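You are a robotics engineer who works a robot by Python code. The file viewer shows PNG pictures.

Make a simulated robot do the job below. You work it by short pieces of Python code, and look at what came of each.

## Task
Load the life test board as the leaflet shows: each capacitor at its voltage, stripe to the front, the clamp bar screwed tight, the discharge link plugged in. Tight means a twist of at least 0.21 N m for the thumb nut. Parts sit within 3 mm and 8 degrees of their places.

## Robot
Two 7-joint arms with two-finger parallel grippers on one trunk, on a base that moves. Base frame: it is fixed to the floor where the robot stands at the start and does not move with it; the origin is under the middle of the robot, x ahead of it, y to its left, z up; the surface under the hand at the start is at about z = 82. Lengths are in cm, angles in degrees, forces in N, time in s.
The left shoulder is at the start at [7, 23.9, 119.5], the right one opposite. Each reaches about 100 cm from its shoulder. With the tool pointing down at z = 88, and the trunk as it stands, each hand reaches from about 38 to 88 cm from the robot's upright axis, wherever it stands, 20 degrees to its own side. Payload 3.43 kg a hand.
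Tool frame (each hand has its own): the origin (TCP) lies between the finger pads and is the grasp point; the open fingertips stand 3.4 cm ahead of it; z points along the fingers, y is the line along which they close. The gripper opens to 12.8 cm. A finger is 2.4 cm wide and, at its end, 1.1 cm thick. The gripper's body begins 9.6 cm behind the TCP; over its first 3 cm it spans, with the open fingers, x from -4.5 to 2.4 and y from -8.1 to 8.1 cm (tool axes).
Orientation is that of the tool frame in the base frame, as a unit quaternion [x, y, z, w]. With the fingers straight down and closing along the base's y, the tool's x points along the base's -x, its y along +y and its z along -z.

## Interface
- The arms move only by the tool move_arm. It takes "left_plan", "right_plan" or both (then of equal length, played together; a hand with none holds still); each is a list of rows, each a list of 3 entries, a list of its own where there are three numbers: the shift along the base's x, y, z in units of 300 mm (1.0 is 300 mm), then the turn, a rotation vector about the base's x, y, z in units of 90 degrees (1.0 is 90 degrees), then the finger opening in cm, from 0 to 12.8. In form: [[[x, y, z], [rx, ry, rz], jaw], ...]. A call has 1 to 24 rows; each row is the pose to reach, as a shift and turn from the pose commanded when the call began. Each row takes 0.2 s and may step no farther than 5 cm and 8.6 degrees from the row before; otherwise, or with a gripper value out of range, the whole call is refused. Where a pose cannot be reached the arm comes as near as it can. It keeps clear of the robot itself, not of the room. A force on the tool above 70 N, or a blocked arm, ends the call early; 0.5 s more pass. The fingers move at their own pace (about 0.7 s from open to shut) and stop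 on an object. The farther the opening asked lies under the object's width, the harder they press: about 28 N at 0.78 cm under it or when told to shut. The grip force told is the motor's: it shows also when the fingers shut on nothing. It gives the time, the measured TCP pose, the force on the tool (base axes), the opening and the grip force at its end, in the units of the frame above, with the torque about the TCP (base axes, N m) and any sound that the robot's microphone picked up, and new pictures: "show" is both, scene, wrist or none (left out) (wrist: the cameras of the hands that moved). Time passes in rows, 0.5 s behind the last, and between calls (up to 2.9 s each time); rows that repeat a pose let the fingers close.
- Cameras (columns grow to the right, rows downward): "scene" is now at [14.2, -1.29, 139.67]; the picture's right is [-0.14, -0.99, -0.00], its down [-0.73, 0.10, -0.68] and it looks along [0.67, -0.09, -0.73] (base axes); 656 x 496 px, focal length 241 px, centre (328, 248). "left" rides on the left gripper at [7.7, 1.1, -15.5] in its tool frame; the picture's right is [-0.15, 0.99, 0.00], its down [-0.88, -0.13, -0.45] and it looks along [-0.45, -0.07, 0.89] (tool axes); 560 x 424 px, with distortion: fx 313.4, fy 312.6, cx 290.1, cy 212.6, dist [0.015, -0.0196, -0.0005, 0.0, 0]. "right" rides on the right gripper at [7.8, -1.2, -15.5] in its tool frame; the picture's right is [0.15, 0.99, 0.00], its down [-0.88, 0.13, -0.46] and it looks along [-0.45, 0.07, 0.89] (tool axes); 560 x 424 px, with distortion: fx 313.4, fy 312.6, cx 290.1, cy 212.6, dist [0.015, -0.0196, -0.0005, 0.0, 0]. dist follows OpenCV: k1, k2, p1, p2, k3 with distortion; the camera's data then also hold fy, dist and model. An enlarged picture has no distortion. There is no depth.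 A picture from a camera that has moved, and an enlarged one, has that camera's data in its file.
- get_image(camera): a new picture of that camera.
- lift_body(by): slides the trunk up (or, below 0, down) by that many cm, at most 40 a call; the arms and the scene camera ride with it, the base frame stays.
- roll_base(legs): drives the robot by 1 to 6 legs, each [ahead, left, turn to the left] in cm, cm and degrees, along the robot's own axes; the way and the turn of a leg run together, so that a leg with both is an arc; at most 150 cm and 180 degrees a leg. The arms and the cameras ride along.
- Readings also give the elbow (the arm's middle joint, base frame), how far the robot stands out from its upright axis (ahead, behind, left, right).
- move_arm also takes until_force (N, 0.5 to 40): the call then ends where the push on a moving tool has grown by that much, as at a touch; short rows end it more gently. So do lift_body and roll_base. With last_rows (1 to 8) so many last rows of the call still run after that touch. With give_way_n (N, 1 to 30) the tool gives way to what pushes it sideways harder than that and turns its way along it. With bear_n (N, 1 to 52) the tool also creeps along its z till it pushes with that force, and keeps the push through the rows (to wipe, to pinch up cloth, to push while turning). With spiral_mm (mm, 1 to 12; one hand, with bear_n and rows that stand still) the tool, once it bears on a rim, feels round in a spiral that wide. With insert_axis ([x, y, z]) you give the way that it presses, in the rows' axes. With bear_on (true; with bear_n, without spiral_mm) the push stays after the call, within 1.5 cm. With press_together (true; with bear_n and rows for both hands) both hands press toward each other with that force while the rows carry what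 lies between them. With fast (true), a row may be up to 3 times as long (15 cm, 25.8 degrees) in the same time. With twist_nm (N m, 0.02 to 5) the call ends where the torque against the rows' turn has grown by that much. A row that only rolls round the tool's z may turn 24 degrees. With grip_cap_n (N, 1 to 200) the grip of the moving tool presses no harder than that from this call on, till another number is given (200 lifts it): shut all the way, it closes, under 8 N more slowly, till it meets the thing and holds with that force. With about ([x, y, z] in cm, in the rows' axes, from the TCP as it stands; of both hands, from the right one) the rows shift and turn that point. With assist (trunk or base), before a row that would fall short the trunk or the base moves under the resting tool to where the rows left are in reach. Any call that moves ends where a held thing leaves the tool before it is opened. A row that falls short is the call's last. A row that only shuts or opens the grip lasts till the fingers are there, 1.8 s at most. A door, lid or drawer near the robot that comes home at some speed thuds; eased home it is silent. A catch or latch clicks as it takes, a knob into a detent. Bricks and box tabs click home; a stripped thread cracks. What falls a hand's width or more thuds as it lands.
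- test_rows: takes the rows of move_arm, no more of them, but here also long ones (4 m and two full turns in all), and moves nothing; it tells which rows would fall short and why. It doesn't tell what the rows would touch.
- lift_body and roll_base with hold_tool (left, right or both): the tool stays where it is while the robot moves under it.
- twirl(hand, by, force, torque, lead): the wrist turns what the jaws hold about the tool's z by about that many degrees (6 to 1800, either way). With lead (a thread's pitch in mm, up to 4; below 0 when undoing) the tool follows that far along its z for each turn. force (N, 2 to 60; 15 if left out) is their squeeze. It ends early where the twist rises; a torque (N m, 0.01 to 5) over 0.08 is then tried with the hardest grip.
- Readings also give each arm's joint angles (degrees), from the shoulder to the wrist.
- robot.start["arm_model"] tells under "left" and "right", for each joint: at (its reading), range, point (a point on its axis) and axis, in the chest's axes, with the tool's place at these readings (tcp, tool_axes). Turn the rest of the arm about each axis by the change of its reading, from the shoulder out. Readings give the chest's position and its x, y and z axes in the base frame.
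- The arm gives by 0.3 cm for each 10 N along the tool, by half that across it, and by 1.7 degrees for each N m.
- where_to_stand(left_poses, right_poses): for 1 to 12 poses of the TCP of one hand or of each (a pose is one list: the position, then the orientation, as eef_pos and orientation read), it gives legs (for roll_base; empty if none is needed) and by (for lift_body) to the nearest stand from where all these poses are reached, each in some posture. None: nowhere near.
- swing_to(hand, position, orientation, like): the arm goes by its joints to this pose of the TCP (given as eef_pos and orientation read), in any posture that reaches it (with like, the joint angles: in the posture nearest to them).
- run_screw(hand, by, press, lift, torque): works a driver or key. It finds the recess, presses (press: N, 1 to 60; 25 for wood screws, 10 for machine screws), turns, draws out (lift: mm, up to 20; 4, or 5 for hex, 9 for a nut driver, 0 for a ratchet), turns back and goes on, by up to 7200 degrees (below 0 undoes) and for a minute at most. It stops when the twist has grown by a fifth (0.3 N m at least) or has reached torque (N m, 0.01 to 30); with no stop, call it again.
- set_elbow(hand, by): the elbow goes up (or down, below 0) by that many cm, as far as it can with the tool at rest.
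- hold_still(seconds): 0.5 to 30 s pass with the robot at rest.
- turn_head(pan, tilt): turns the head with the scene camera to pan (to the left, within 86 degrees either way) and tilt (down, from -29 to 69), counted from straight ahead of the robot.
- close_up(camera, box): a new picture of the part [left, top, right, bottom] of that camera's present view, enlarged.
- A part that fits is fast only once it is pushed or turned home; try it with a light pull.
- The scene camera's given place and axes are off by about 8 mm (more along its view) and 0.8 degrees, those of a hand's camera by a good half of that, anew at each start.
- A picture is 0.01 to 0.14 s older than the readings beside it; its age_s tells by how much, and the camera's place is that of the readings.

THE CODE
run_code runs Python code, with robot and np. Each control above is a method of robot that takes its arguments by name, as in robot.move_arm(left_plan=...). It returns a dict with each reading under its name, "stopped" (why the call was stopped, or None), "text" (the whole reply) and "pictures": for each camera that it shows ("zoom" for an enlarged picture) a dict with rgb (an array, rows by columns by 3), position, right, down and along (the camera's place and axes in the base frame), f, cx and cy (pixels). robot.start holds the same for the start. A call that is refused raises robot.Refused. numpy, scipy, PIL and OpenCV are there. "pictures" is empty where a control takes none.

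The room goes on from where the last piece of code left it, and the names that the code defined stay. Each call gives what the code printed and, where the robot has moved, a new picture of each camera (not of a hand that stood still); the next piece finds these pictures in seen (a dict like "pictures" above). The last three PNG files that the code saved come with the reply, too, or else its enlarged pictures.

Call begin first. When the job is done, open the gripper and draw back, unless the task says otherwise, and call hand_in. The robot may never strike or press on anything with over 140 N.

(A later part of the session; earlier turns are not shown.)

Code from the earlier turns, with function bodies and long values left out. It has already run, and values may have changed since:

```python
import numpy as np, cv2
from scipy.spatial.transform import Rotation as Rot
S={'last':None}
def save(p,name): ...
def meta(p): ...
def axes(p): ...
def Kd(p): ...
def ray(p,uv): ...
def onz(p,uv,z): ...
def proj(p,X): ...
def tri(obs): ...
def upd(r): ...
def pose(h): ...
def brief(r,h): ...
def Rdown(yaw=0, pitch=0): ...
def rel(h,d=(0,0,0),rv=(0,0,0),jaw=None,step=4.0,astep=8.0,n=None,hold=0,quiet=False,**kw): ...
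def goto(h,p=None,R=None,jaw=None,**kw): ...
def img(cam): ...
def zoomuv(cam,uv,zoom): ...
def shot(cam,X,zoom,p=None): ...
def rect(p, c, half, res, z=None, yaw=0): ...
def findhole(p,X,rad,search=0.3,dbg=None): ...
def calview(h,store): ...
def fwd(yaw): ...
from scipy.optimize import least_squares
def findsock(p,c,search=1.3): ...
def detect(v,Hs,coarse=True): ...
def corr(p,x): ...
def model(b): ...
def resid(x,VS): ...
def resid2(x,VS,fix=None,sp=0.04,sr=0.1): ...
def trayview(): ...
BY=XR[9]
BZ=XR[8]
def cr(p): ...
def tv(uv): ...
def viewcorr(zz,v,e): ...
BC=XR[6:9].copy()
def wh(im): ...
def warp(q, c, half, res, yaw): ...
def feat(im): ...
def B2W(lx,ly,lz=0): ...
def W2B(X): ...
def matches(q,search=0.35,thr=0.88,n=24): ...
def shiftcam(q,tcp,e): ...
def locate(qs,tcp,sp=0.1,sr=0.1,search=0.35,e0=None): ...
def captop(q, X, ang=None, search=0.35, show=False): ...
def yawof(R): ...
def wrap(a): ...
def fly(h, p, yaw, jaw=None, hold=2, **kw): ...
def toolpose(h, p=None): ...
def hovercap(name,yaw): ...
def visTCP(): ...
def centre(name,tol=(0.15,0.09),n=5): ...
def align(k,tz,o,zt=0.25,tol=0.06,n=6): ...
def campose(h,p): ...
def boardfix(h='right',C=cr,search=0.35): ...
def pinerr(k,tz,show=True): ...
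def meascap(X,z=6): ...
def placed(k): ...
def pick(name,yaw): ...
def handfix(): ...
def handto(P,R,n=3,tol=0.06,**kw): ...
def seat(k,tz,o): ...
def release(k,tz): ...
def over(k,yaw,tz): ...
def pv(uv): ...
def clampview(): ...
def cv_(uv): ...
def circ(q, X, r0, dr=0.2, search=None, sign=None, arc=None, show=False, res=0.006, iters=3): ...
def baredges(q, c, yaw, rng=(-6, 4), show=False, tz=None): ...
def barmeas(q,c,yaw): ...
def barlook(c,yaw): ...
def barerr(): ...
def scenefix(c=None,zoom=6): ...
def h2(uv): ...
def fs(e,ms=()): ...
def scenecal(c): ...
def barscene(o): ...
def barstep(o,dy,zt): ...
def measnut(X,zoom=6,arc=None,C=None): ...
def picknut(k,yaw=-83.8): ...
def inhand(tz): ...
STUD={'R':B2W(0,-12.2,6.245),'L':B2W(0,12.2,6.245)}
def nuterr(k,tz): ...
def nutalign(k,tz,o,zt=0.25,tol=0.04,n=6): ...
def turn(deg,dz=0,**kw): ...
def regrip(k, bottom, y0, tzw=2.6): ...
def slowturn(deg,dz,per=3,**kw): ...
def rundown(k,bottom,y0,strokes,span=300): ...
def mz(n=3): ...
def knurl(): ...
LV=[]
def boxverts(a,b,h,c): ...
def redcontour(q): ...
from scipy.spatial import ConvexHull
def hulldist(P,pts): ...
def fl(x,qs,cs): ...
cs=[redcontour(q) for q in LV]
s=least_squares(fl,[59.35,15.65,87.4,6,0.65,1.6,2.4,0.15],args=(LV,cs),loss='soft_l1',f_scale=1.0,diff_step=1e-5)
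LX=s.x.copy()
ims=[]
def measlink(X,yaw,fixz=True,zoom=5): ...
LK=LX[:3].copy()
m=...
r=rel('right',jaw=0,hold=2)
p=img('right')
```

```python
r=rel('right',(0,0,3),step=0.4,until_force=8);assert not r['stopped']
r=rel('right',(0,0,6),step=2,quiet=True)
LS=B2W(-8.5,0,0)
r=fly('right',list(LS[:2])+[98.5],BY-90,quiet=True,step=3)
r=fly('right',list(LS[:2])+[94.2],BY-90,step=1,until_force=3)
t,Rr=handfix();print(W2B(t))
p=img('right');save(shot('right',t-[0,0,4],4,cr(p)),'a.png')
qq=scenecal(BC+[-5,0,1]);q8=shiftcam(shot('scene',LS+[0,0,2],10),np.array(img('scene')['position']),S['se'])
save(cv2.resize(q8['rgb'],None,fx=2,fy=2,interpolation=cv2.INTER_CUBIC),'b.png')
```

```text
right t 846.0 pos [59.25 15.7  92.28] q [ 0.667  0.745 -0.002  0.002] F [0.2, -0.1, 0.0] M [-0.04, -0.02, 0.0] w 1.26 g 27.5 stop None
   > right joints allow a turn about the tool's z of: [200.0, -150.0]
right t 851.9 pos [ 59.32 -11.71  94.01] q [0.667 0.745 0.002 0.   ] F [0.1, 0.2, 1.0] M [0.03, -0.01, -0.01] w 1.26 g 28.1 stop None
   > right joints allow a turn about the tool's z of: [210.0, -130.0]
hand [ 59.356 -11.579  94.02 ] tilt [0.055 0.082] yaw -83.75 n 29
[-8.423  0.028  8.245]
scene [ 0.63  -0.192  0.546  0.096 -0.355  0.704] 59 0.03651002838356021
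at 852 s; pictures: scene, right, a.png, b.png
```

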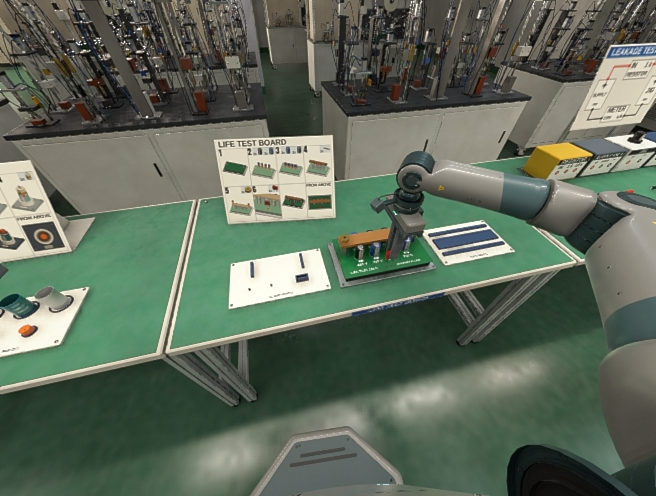

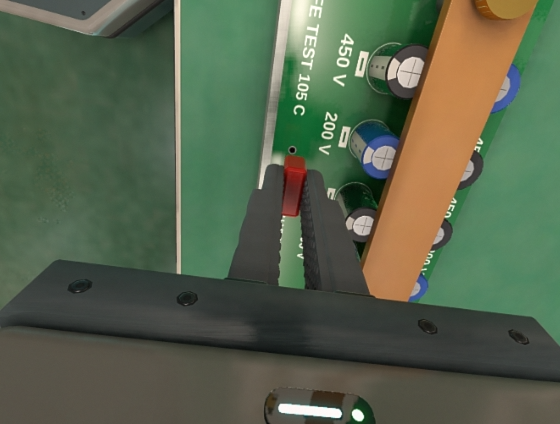

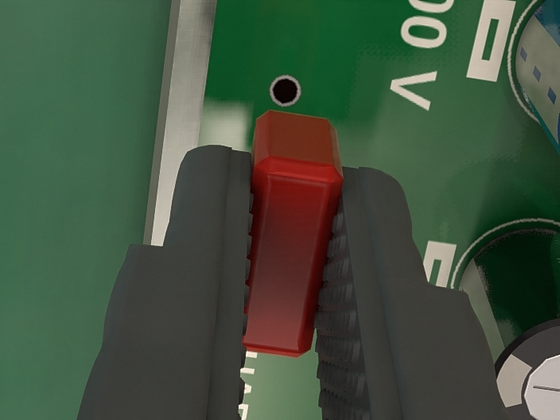

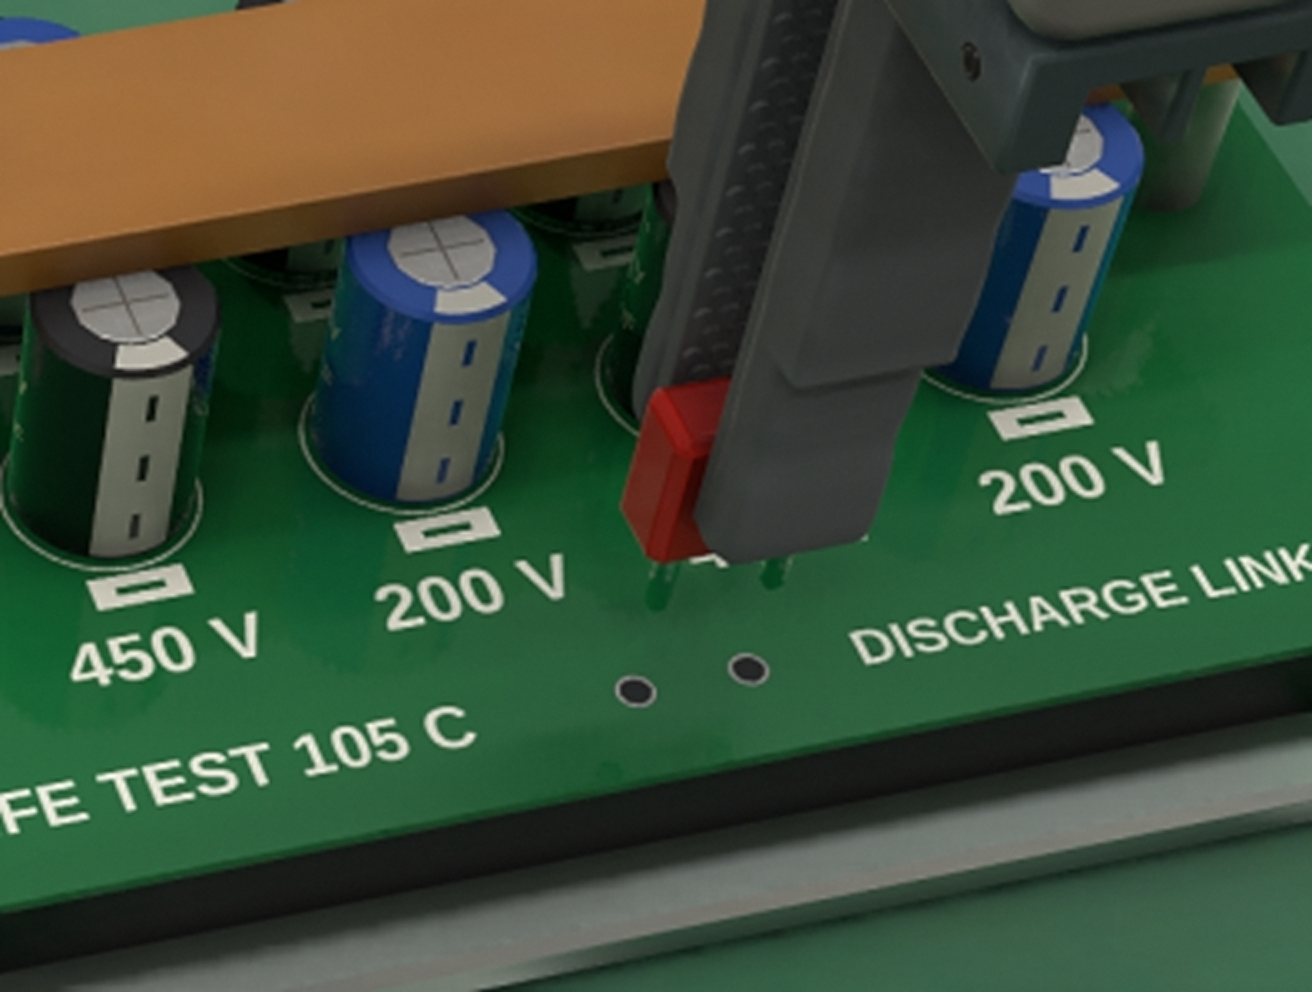

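```python
def linkerr(tz=1.6):
    e,n,med,p=boardfix();tcp,Rt=campose('right',p);Re=Rot.from_rotvec(np.radians(e[3:]));t2=tcp+e[:3];R2=Re*Rt
    q=shiftcam(cr(shot('right',tcp+Rt.apply([0,0,2.8]),5,cr(p))),tcp,e);c=redcontour(q);V0=boxverts(*LX[4:8])
    R0=Rdown(-90).inv()
    def f(x):
        V=t2+R2.apply(Rot.from_euler('zy',[x[3],x[4]],degrees=True).apply(R0.apply(V0))+x[:3]);return np.r_[hulldist(proj(q,V),c),(x[2]-tz)/0.01,x[4]/0.05]
    s=least_squares(f,[0.02,0.02,tz,0.01,0.01],loss='cauchy',f_scale=1.0,x_scale=[.01,.01,.01,.1,.1]);x=s.x
    tip=W2B(t2+R2.apply(x[:3]+[0,0,LPL]))-[-8.5,0,0];ye=wrap(yawof(R2)+90-x[3]-BY)
    print('n',n,'in tool',x,'res',round(np.median(abs(s.fun)),2),'| tips',tip,'yaw err',round(ye,2),'tilt',np.degrees(R2.apply([0,0,1])[:2]))
    return dict(err=tip,ye=ye,R=R2,tcp=t2,q=q)
LPL=4.7
o=linkerr()
for u in [(656,604),(774,583)]:
    oo,v=ray(q8,h2(u));a=W2B(oo);b=W2B(oo+v)-a;s_=(-8.5+o['err'][0]-a[0])/b[0];print('pin tip',a+s_*b)
for u in [(635,691),(748,669)]: print('socket',W2B(onz(q8,h2(u),BZ)))
save(o['q'],'a.png')
```

```text
n 29 in tool [-0.42   0.06   2.198 -1.583  5.252] res 1.21 | tips [ 0.145 -0.383  1.347] yaw err 1.64 tilt [0.055 0.082]
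pin tip [-8.355  0.893  1.926]
pin tip [-8.355 -1.067  1.885]
socket [-8.512  0.945  0.   ]
socket [-8.512 -0.954  0.   ]
at 852 s; pictures: a.png
```

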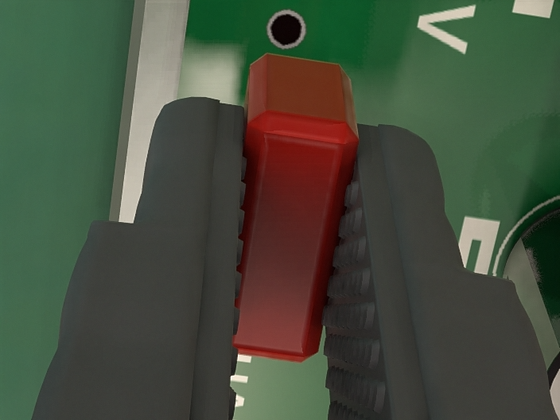

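```python
Rb=Rot.from_euler('z',BY,degrees=True)
def lerr():
    t,Rr=handfix();e=W2B(t+Rr.apply([-0.02,0,6.27]))-[-8.5,0,0];print('   tips',e,'yaw err',round(wrap(yawof(Rr)+90-BY),2));return e,Rr
for i in range(5):
    e,Rr=lerr()
    if np.linalg.norm(e[:2])<0.04 and e[2]<0.45: break
    r=rel('right',Rb.apply([-e[0]*0.85,-e[1]*0.85,(0.3-e[2])*0.9]),step=0.6,hold=1,until_force=3,quiet=True);assert not r['stopped']
qq=scenecal(BC+[-5,0,1]);q8=shiftcam(shot('scene',LS+[0,0,1],16),np.array(img('scene')['position']),S['se'])
im=cv2.resize(q8['rgb'],None,fx=2,fy=2,interpolation=cv2.INTER_CUBIC)
for sy in(-1,1):
    for dz in (0,0.3,0.6,0.9):
        u=proj(q8,B2W(-8.5,sy*0.95,dz));cv2.circle(im,(int(u[0]*2+.5),int(u[1]*2+.5)),2,(255,255,0),-1)
save(im,'b.png')
```

```text
hand [ 59.356 -11.579  94.02 ] tilt [0.055 0.082] yaw -83.75 n 29
   tips [0.084 0.016 1.975] yaw err 0.06
hand [ 59.273 -11.551  92.571] tilt [0.229 0.065] yaw -83.72 n 28
   tips [0.023 0.05  0.526] yaw err 0.08
hand [ 59.254 -11.597  92.336] tilt [0.158 0.047] yaw -83.73 n 29
   tips [-0.008  0.005  0.292] yaw err 0.07
scene [ 0.641 -0.195  0.554  0.091 -0.343  0.698] 58 0.04182569350143695
at 854 s; pictures: scene, right, b.png
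```

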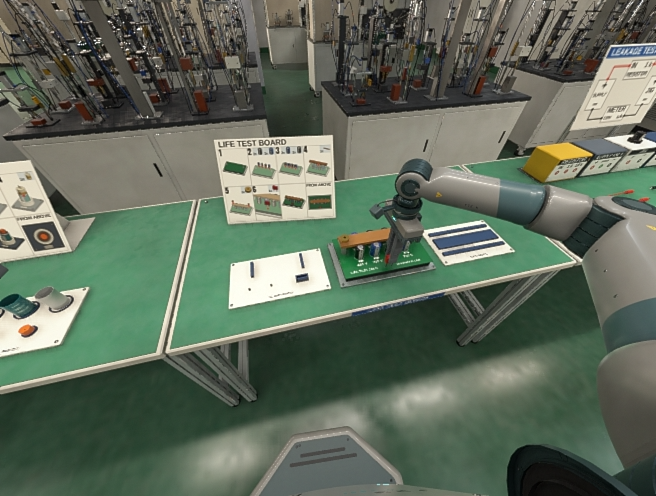

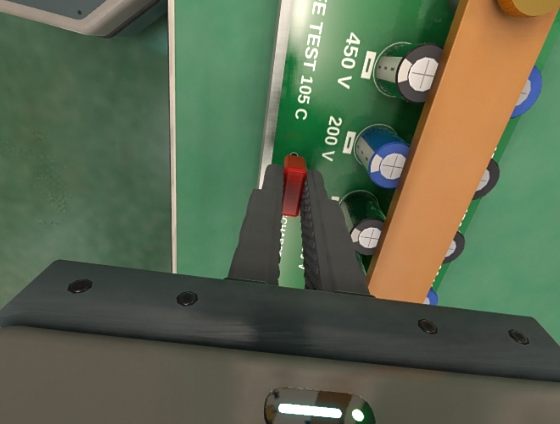

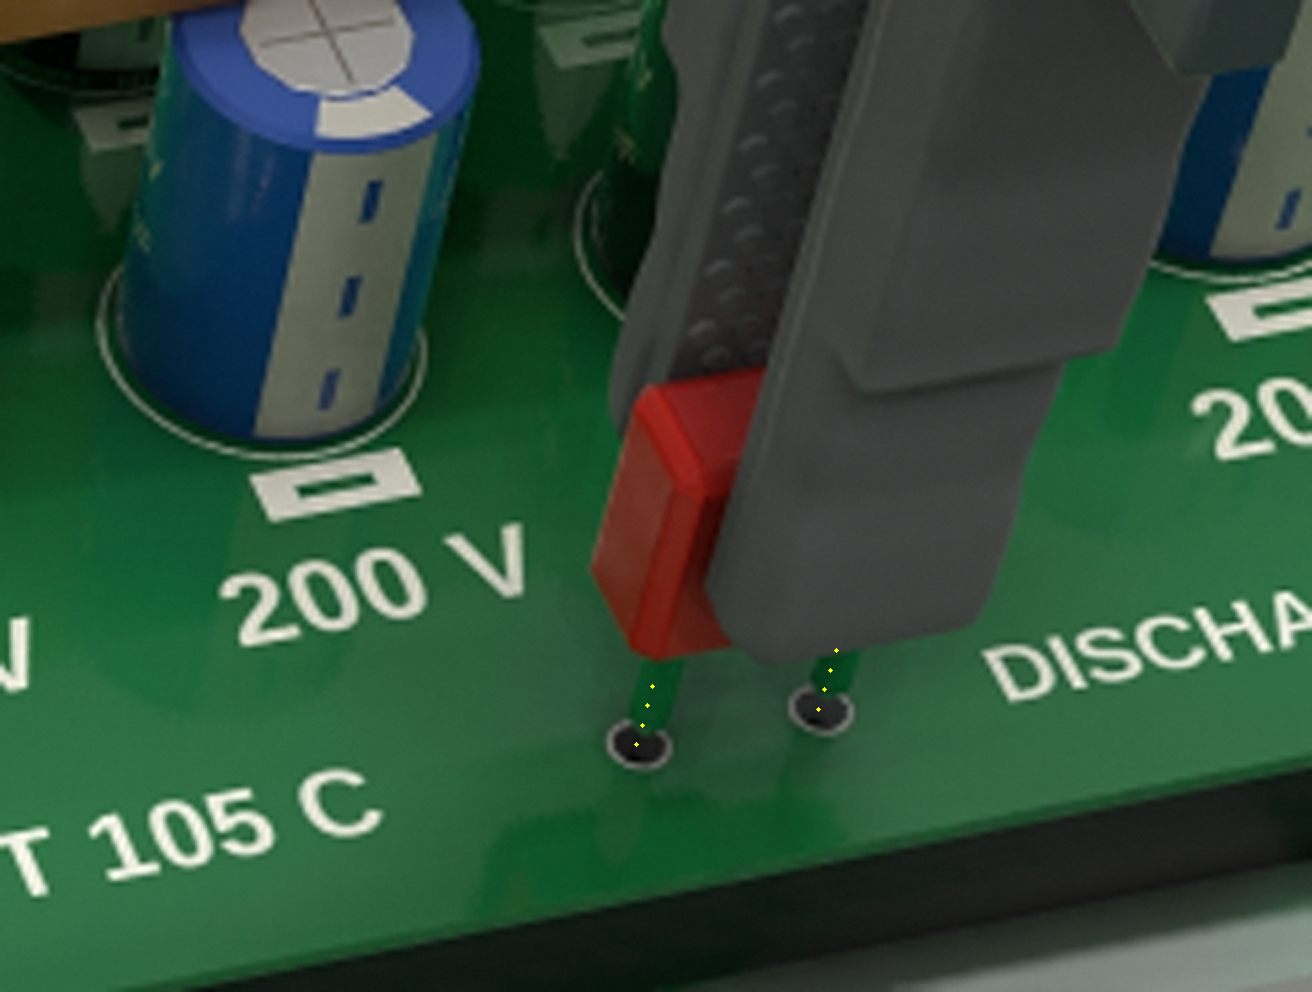

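```python
r=rel('right',Rb.apply([0,0.03,-1.0]),n=10,hold=1,until_force=4);e,Rr=lerr()
save(shot('scene',LS+[0,0,1],12),'b.png')
```

```text
right t 856.2 pos [ 59.25 -11.66  91.53] q [0.667 0.745 0.003 0.001] F [0.4, 1.4, 4.5] M [0.03, 0.0, -0.01] w 1.26 g 28.3 stop None
   > right joints allow a turn about the tool's z of: [210.0, -130.0]
hand [ 59.26  -11.615  91.512] tilt [0.229 0.096] yaw -83.75 n 27
   tips [ 0.004 -0.009 -0.533] yaw err 0.05
at 856 s; pictures: scene, right, b.png
```

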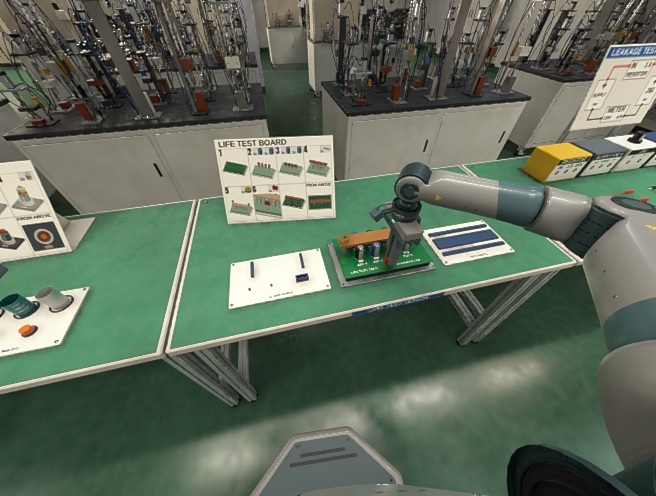

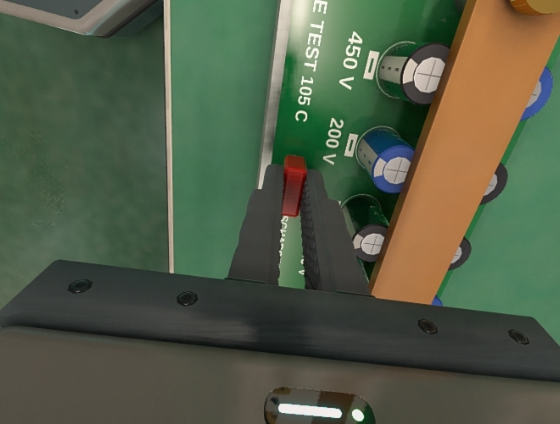

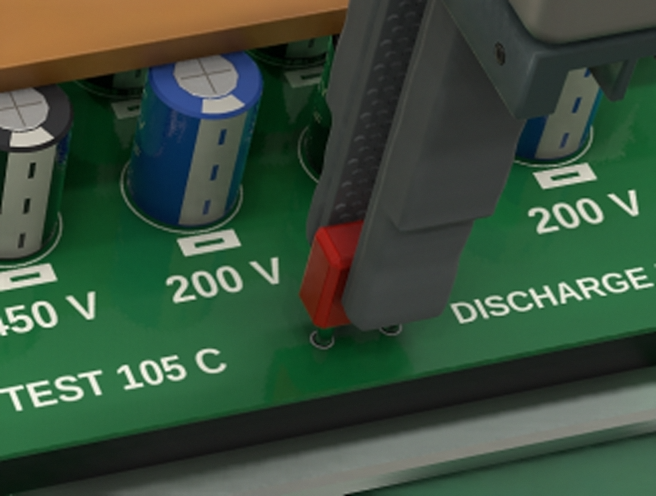

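```python
r=rel('right',(0,0,-2.2),n=20,until_force=15);e,Rr=lerr()
save(shot('scene',LS+[0,0,1],12),'b.png');p=img('right');tcp,Rt=campose('right',p);save(shot('right',tcp+Rt.apply([0,0,2.8]),5,cr(p)),'a.png')
```

```text
right t 860.7 pos [ 59.29 -11.63  90.16] q [ 0.667  0.745  0.    -0.001] F [-0.5, 0.2, 2.4] M [-0.08, 0.02, 0.02] w 1.26 g 27.9 stop stopped in row 20 (right hand): the force on the tool changed by as much as was asked; the commanded pose now lies on the row's line, as far along as the tool got
   > right joints allow a turn about the tool's z of: [210.0, -130.0]
   > heard: snap
   > stopped in row 20 (right hand): the force on the tool changed by as much as was asked; the commanded pose now lies on the row's line, as far along as the tool got
hand [ 59.288 -11.562  90.23 ] tilt [-0.013 -0.012] yaw -83.73 n 28
   tips [ 0.01   0.031 -1.815] yaw err 0.07
at 861 s; pictures: scene, right, b.png, a.png
```

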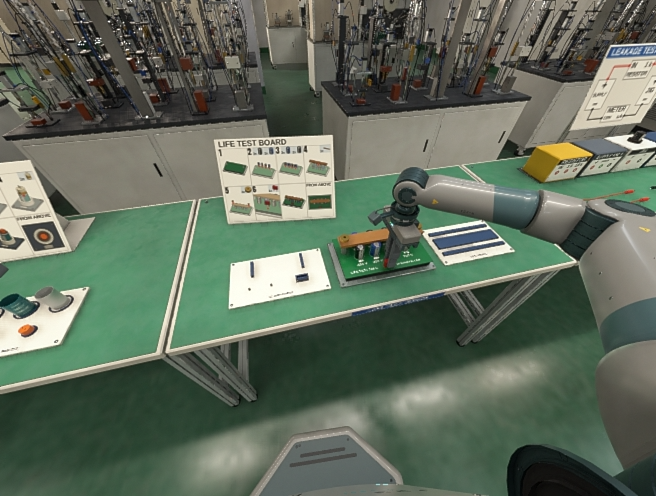

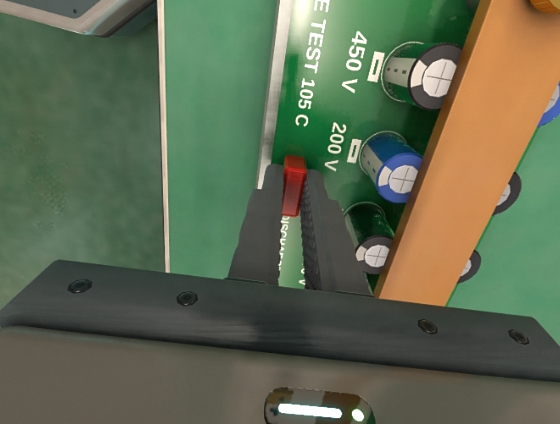

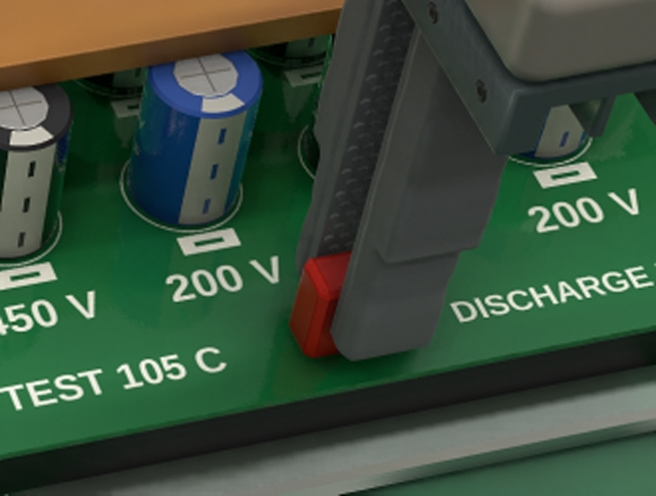

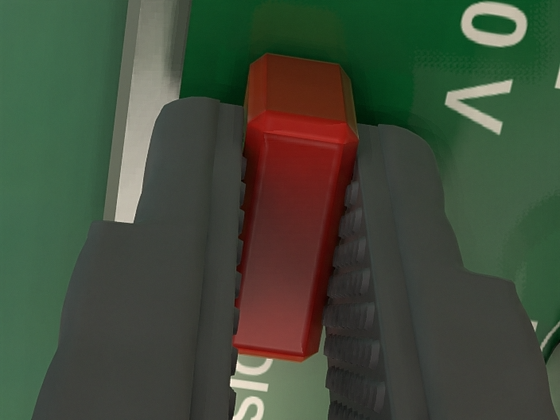

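```python
r=rel('right',(0,0,0.6),n=9,until_force=4);e,Rr=lerr()
r=rel('right',(0,0,-0.9),n=9,until_force=10);e,Rr=lerr()
rel('right',jaw=2.6,hold=2,quiet=True)
r=rel('right',(0,0,10),step=1.5,until_force=4);assert not r['stopped']
FV=[]
for pos,yaw,pt in [(B2W(-1,0,19),BY,0),(B2W(-8,0,17),BY,-25),(B2W(-5,0,19),BY-180,0)]:
    fly('right',pos+[0,0,1],yaw,jaw=12.8,quiet=True)
    if pt: goto('right',pos,Rdown(yaw,pt),hold=2,quiet=True)
    e,n,med,p=boardfix();tcp,Rt=campose('right',p);print(n,med)
    FV.append(dict(p=shiftcam(cr(p),tcp,e),z=[shiftcam(cr(shot('right',c,3,cr(p))),tcp,e) for c in (B2W(-2,6.5,4),B2W(-2,-6.5,4))],
       n=[shiftcam(cr(shot('right',STUD[k],6,cr(p))),tcp,e) for k in 'LR'],l=shiftcam(cr(shot('right',LS+[0,0,1.5],6,cr(p))),tcp,e)))
for i,k in enumerate('LR'):
    ob=[]
    for v in FV:
        c,rr,inl=circ(v['n'][i],STUD[k]+[0,0,0.7],1.4,0.25)
        if inl>0.55: ob.append((v['n'][i],proj(v['n'][i],c)))
    X,er=tri(ob);print('nut top',k,W2B(X),np.round(er,3))
qs=[v['l'] for v in FV]
s=least_squares(fl,np.r_[LS+[0,0,2.9],BY,LX[4:]],args=(qs,[redcontour(q) for q in qs]),loss='soft_l1',diff_step=1e-5);print('link top',W2B(s.x[:3]),s.x[3]-BY,s.x[4:],np.median(abs(s.fun)))
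save(np.vstack([np.hstack([a['rgb'] for a in (v['z'][::-1] if i<2 else v['z'])]) for i,v in enumerate(FV)]),'a.png')
```

```text
right t 862.3 pos [ 59.28 -11.64  90.16] q [0.667 0.745 0.002 0.001] F [0.2, 1.0, -1.7] M [-0.05, 0.0, -0.02] w 1.26 g 27.9 stop stopped in row 5 (right hand): the force on the tool changed by as much as was asked; the commanded pose now lies on the row's line, as far along as the tool got
   > right joints allow a turn about the tool's z of: [210.0, -130.0]
   > stopped in row 5 (right hand): the force on the tool changed by as much as was asked; the commanded pose now lies on the row's line, as far along as the tool got
hand [ 59.273 -11.57   90.242] tilt [0.092 0.064] yaw -83.74 n 27
   tips [ 0.006  0.032 -1.802] yaw err 0.06
right t 864.2 pos [ 59.29 -11.64  90.16] q [0.667 0.745 0.001 0.001] F [-0.6, 0.0, 1.8] M [-0.04, 0.04, -0.08] w 1.26 g 27.8 stop stopped in row 7 (right hand): the force on the tool changed by as much as was asked; the commanded pose now lies on the row's line, as far along as the tool got
   > right joints allow a turn about the tool's z of: [210.0, -130.0]
   > stopped in row 7 (right hand): the force on the tool changed by as much as was asked; the commanded pose now lies on the row's line, as far along as the tool got
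hand [ 59.283 -11.569  90.243] tilt [-0.003  0.054] yaw -83.77 n 27
   tips [ 0.007  0.033 -1.802] yaw err 0.04
right t 869.9 pos [ 59.3  -11.73 100.07] q [0.667 0.745 0.001 0.001] F [0.2, 0.5, -0.1] M [0.0, 0.02, -0.01] w 2.6 g 0.0 stop None
   > right joints allow a turn about the tool's z of: [210.0, -130.0]
90 0.0016194393816453146
73 0.0014196843999757511
83 0.0017014495674956432
nut top L [-0.007 12.174  7.102] [0.005 0.005]
nut top R [ -0.006 -12.181   7.059] [0.015 0.007 0.011]
link top [-8.519  0.009  2.843] -0.11575417819019851 [0.675 1.686 2.761 0.194] 0.5684912002577676
at 881 s; pictures: scene, right, a.png
```

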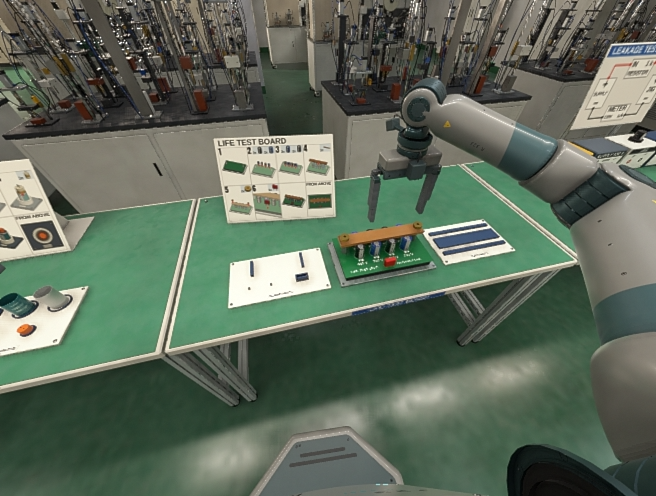

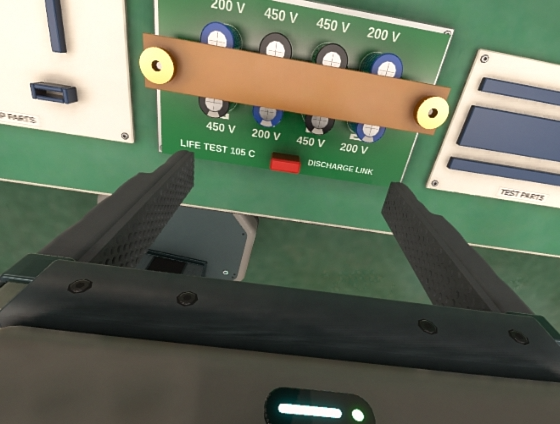

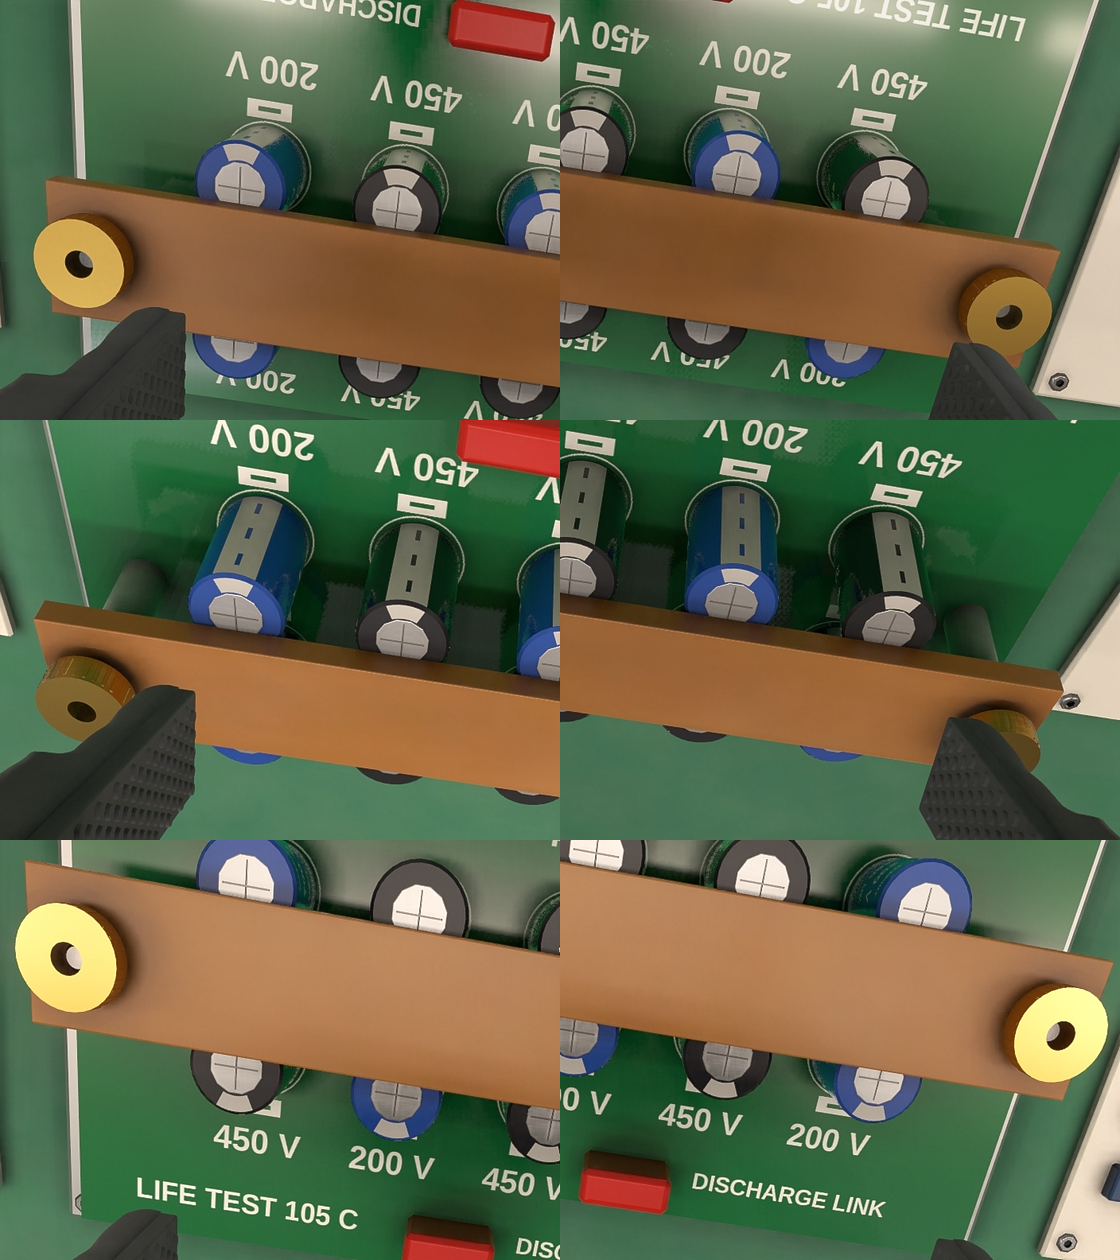

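```python
fly('right',B2W(-10,0,19),BY,quiet=True)
r=goto('right',B2W(-14,0,14),Rdown(BY,-45),hold=2,astep=6,step=2);print(r['right_elbow'])
p=img('right');ims=[shot('right',c,6,cr(p))['rgb'] for c in (STUD['R']-[0,0,0.5],LS+[0,0,1.2],STUD['L']-[0,0,0.5])]
r=goto('right',B2W(-14,-3,15),Rdown(BY,-45),hold=2,step=2,quiet=True);p=img('right')
ims+=[shot('right',STUD['R']-[0,0,0.5],6,cr(p))['rgb'],shot('right',BC+[0,0,3],2.5,cr(p))['rgb']]
r=goto('right',B2W(-14,5,15),Rdown(BY,-45),hold=2,step=2,quiet=True);p=img('right')
ims+=[shot('right',STUD['L']-[0,0,0.5],6,cr(p))['rgb']]
ims=[cv2.resize(i[::-1,::-1],(560,420)) for i in ims]
save(np.vstack([np.hstack(ims[:3][::-1]),np.hstack(ims[3:][::-1])]),'a.png')
```

```text
right t 889.3 pos [ 53.78 -12.33  99.83] q [-0.051  0.921  0.023  0.385] F [0.1, 0.5, 0.3] M [0.02, 0.02, 0.0] w 12.8 g 0.2 stop None
   > right joints allow a turn about the tool's z of: [340.0, -100.0]
[27.16, -46.47, 115.48]
at 891 s; pictures: scene, right, a.png
```

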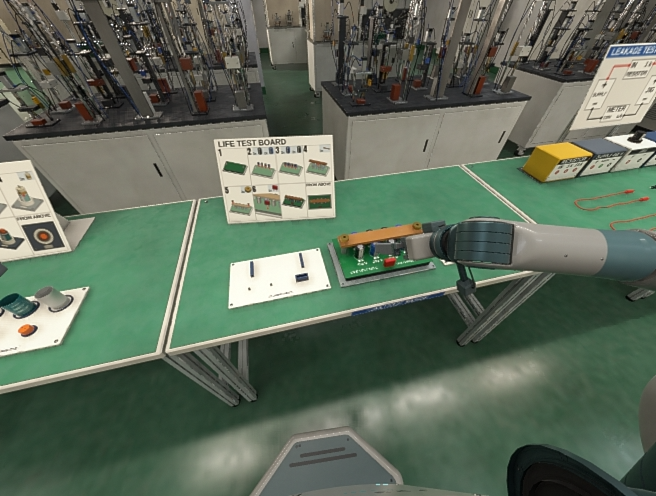

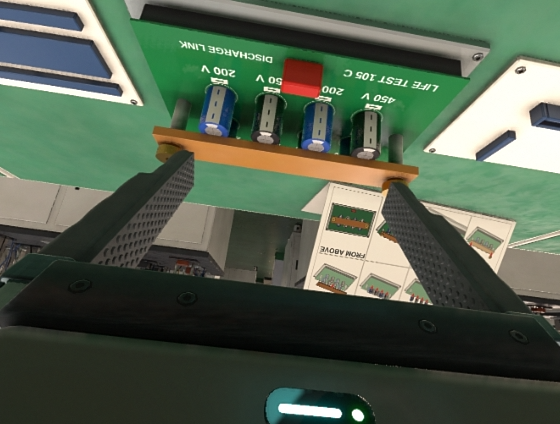

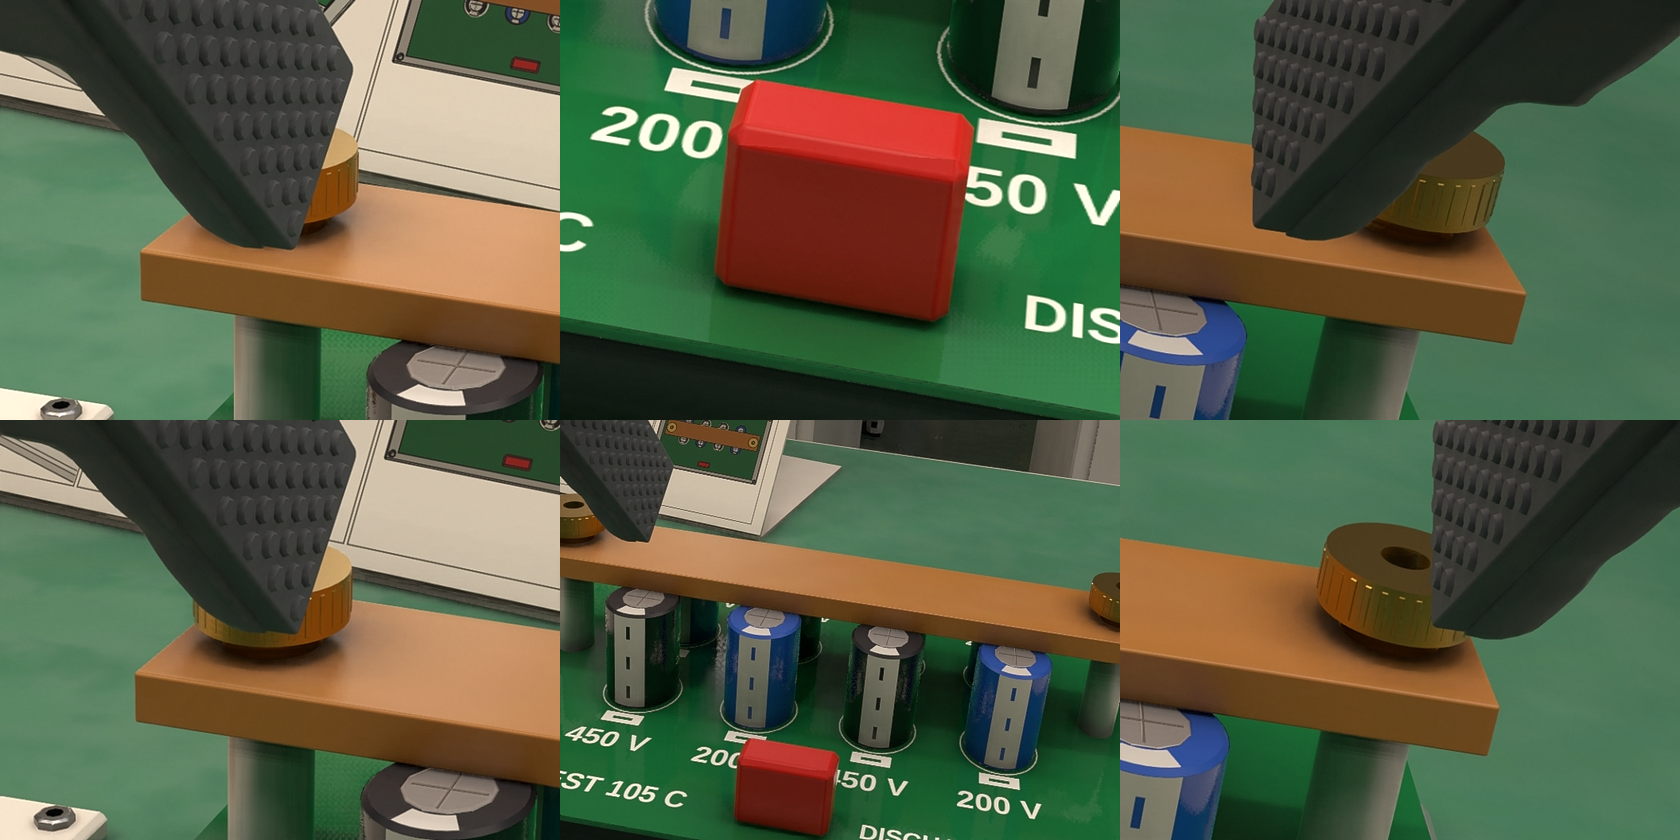

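```python
r=goto('right',(52,-22,114),Rdown(0,-10),jaw=12.8,hold=2,astep=6,step=2.5)
r=upd(robot.hold_still(seconds=2))
save(cv2.resize(shot('scene',BC+[-1,0,3],6)['rgb'],None,fx=2,fy=2,interpolation=cv2.INTER_CUBIC),'a.png')
```

```text
right t 893.5 pos [ 51.99 -21.95 113.79] q [0.    0.996 0.002 0.087] F [-0.8, -0.6, 0.3] M [0.0, -0.01, -0.02] w 12.8 g 0.1 stop None
   > right joints allow a turn about the tool's z of: [290.0, -40.0]
at 896 s; pictures: scene, right, a.png
```

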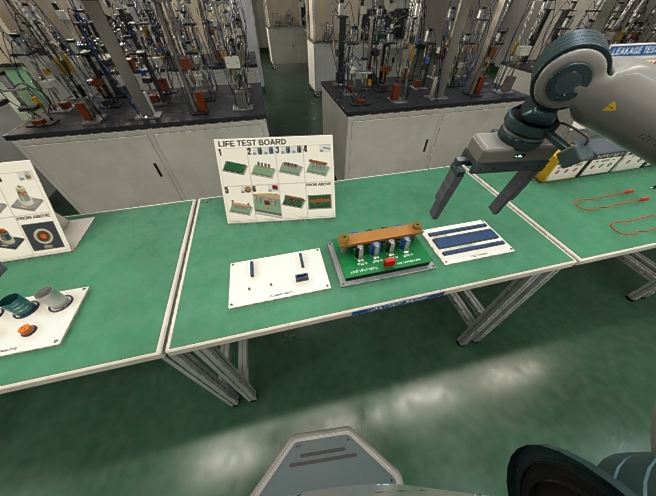

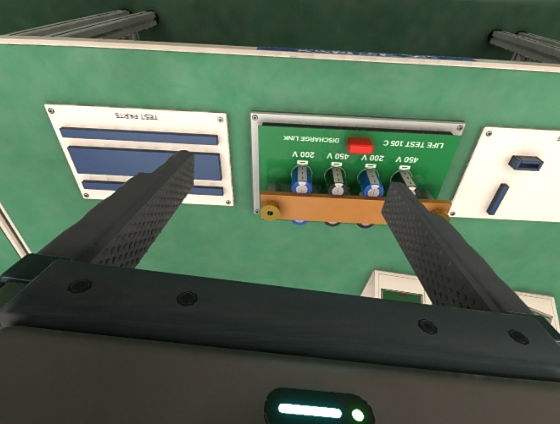

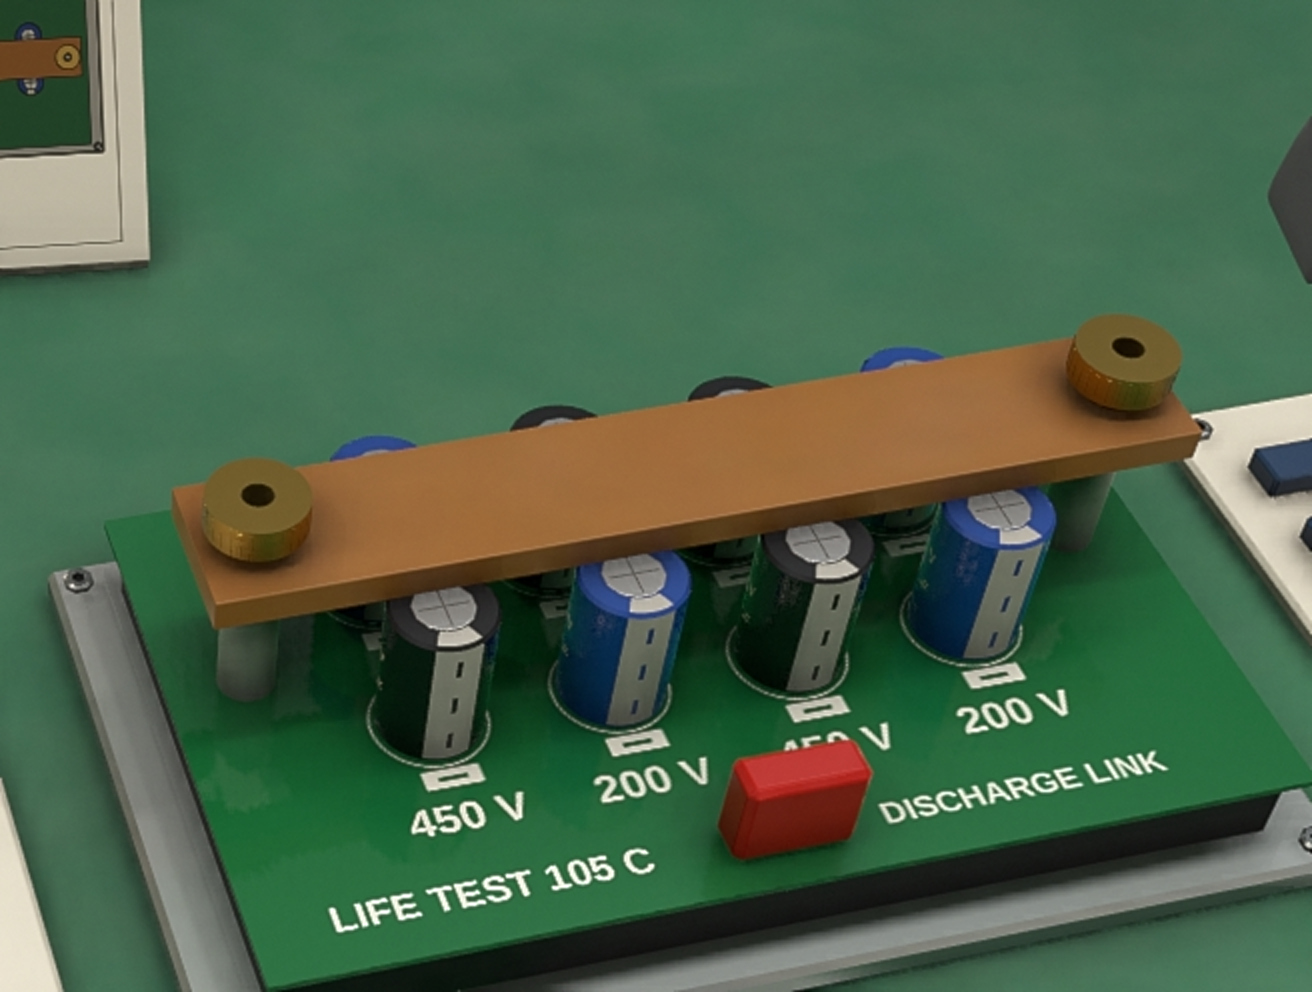

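Request:
hand_in()

```text
Handed in.
```

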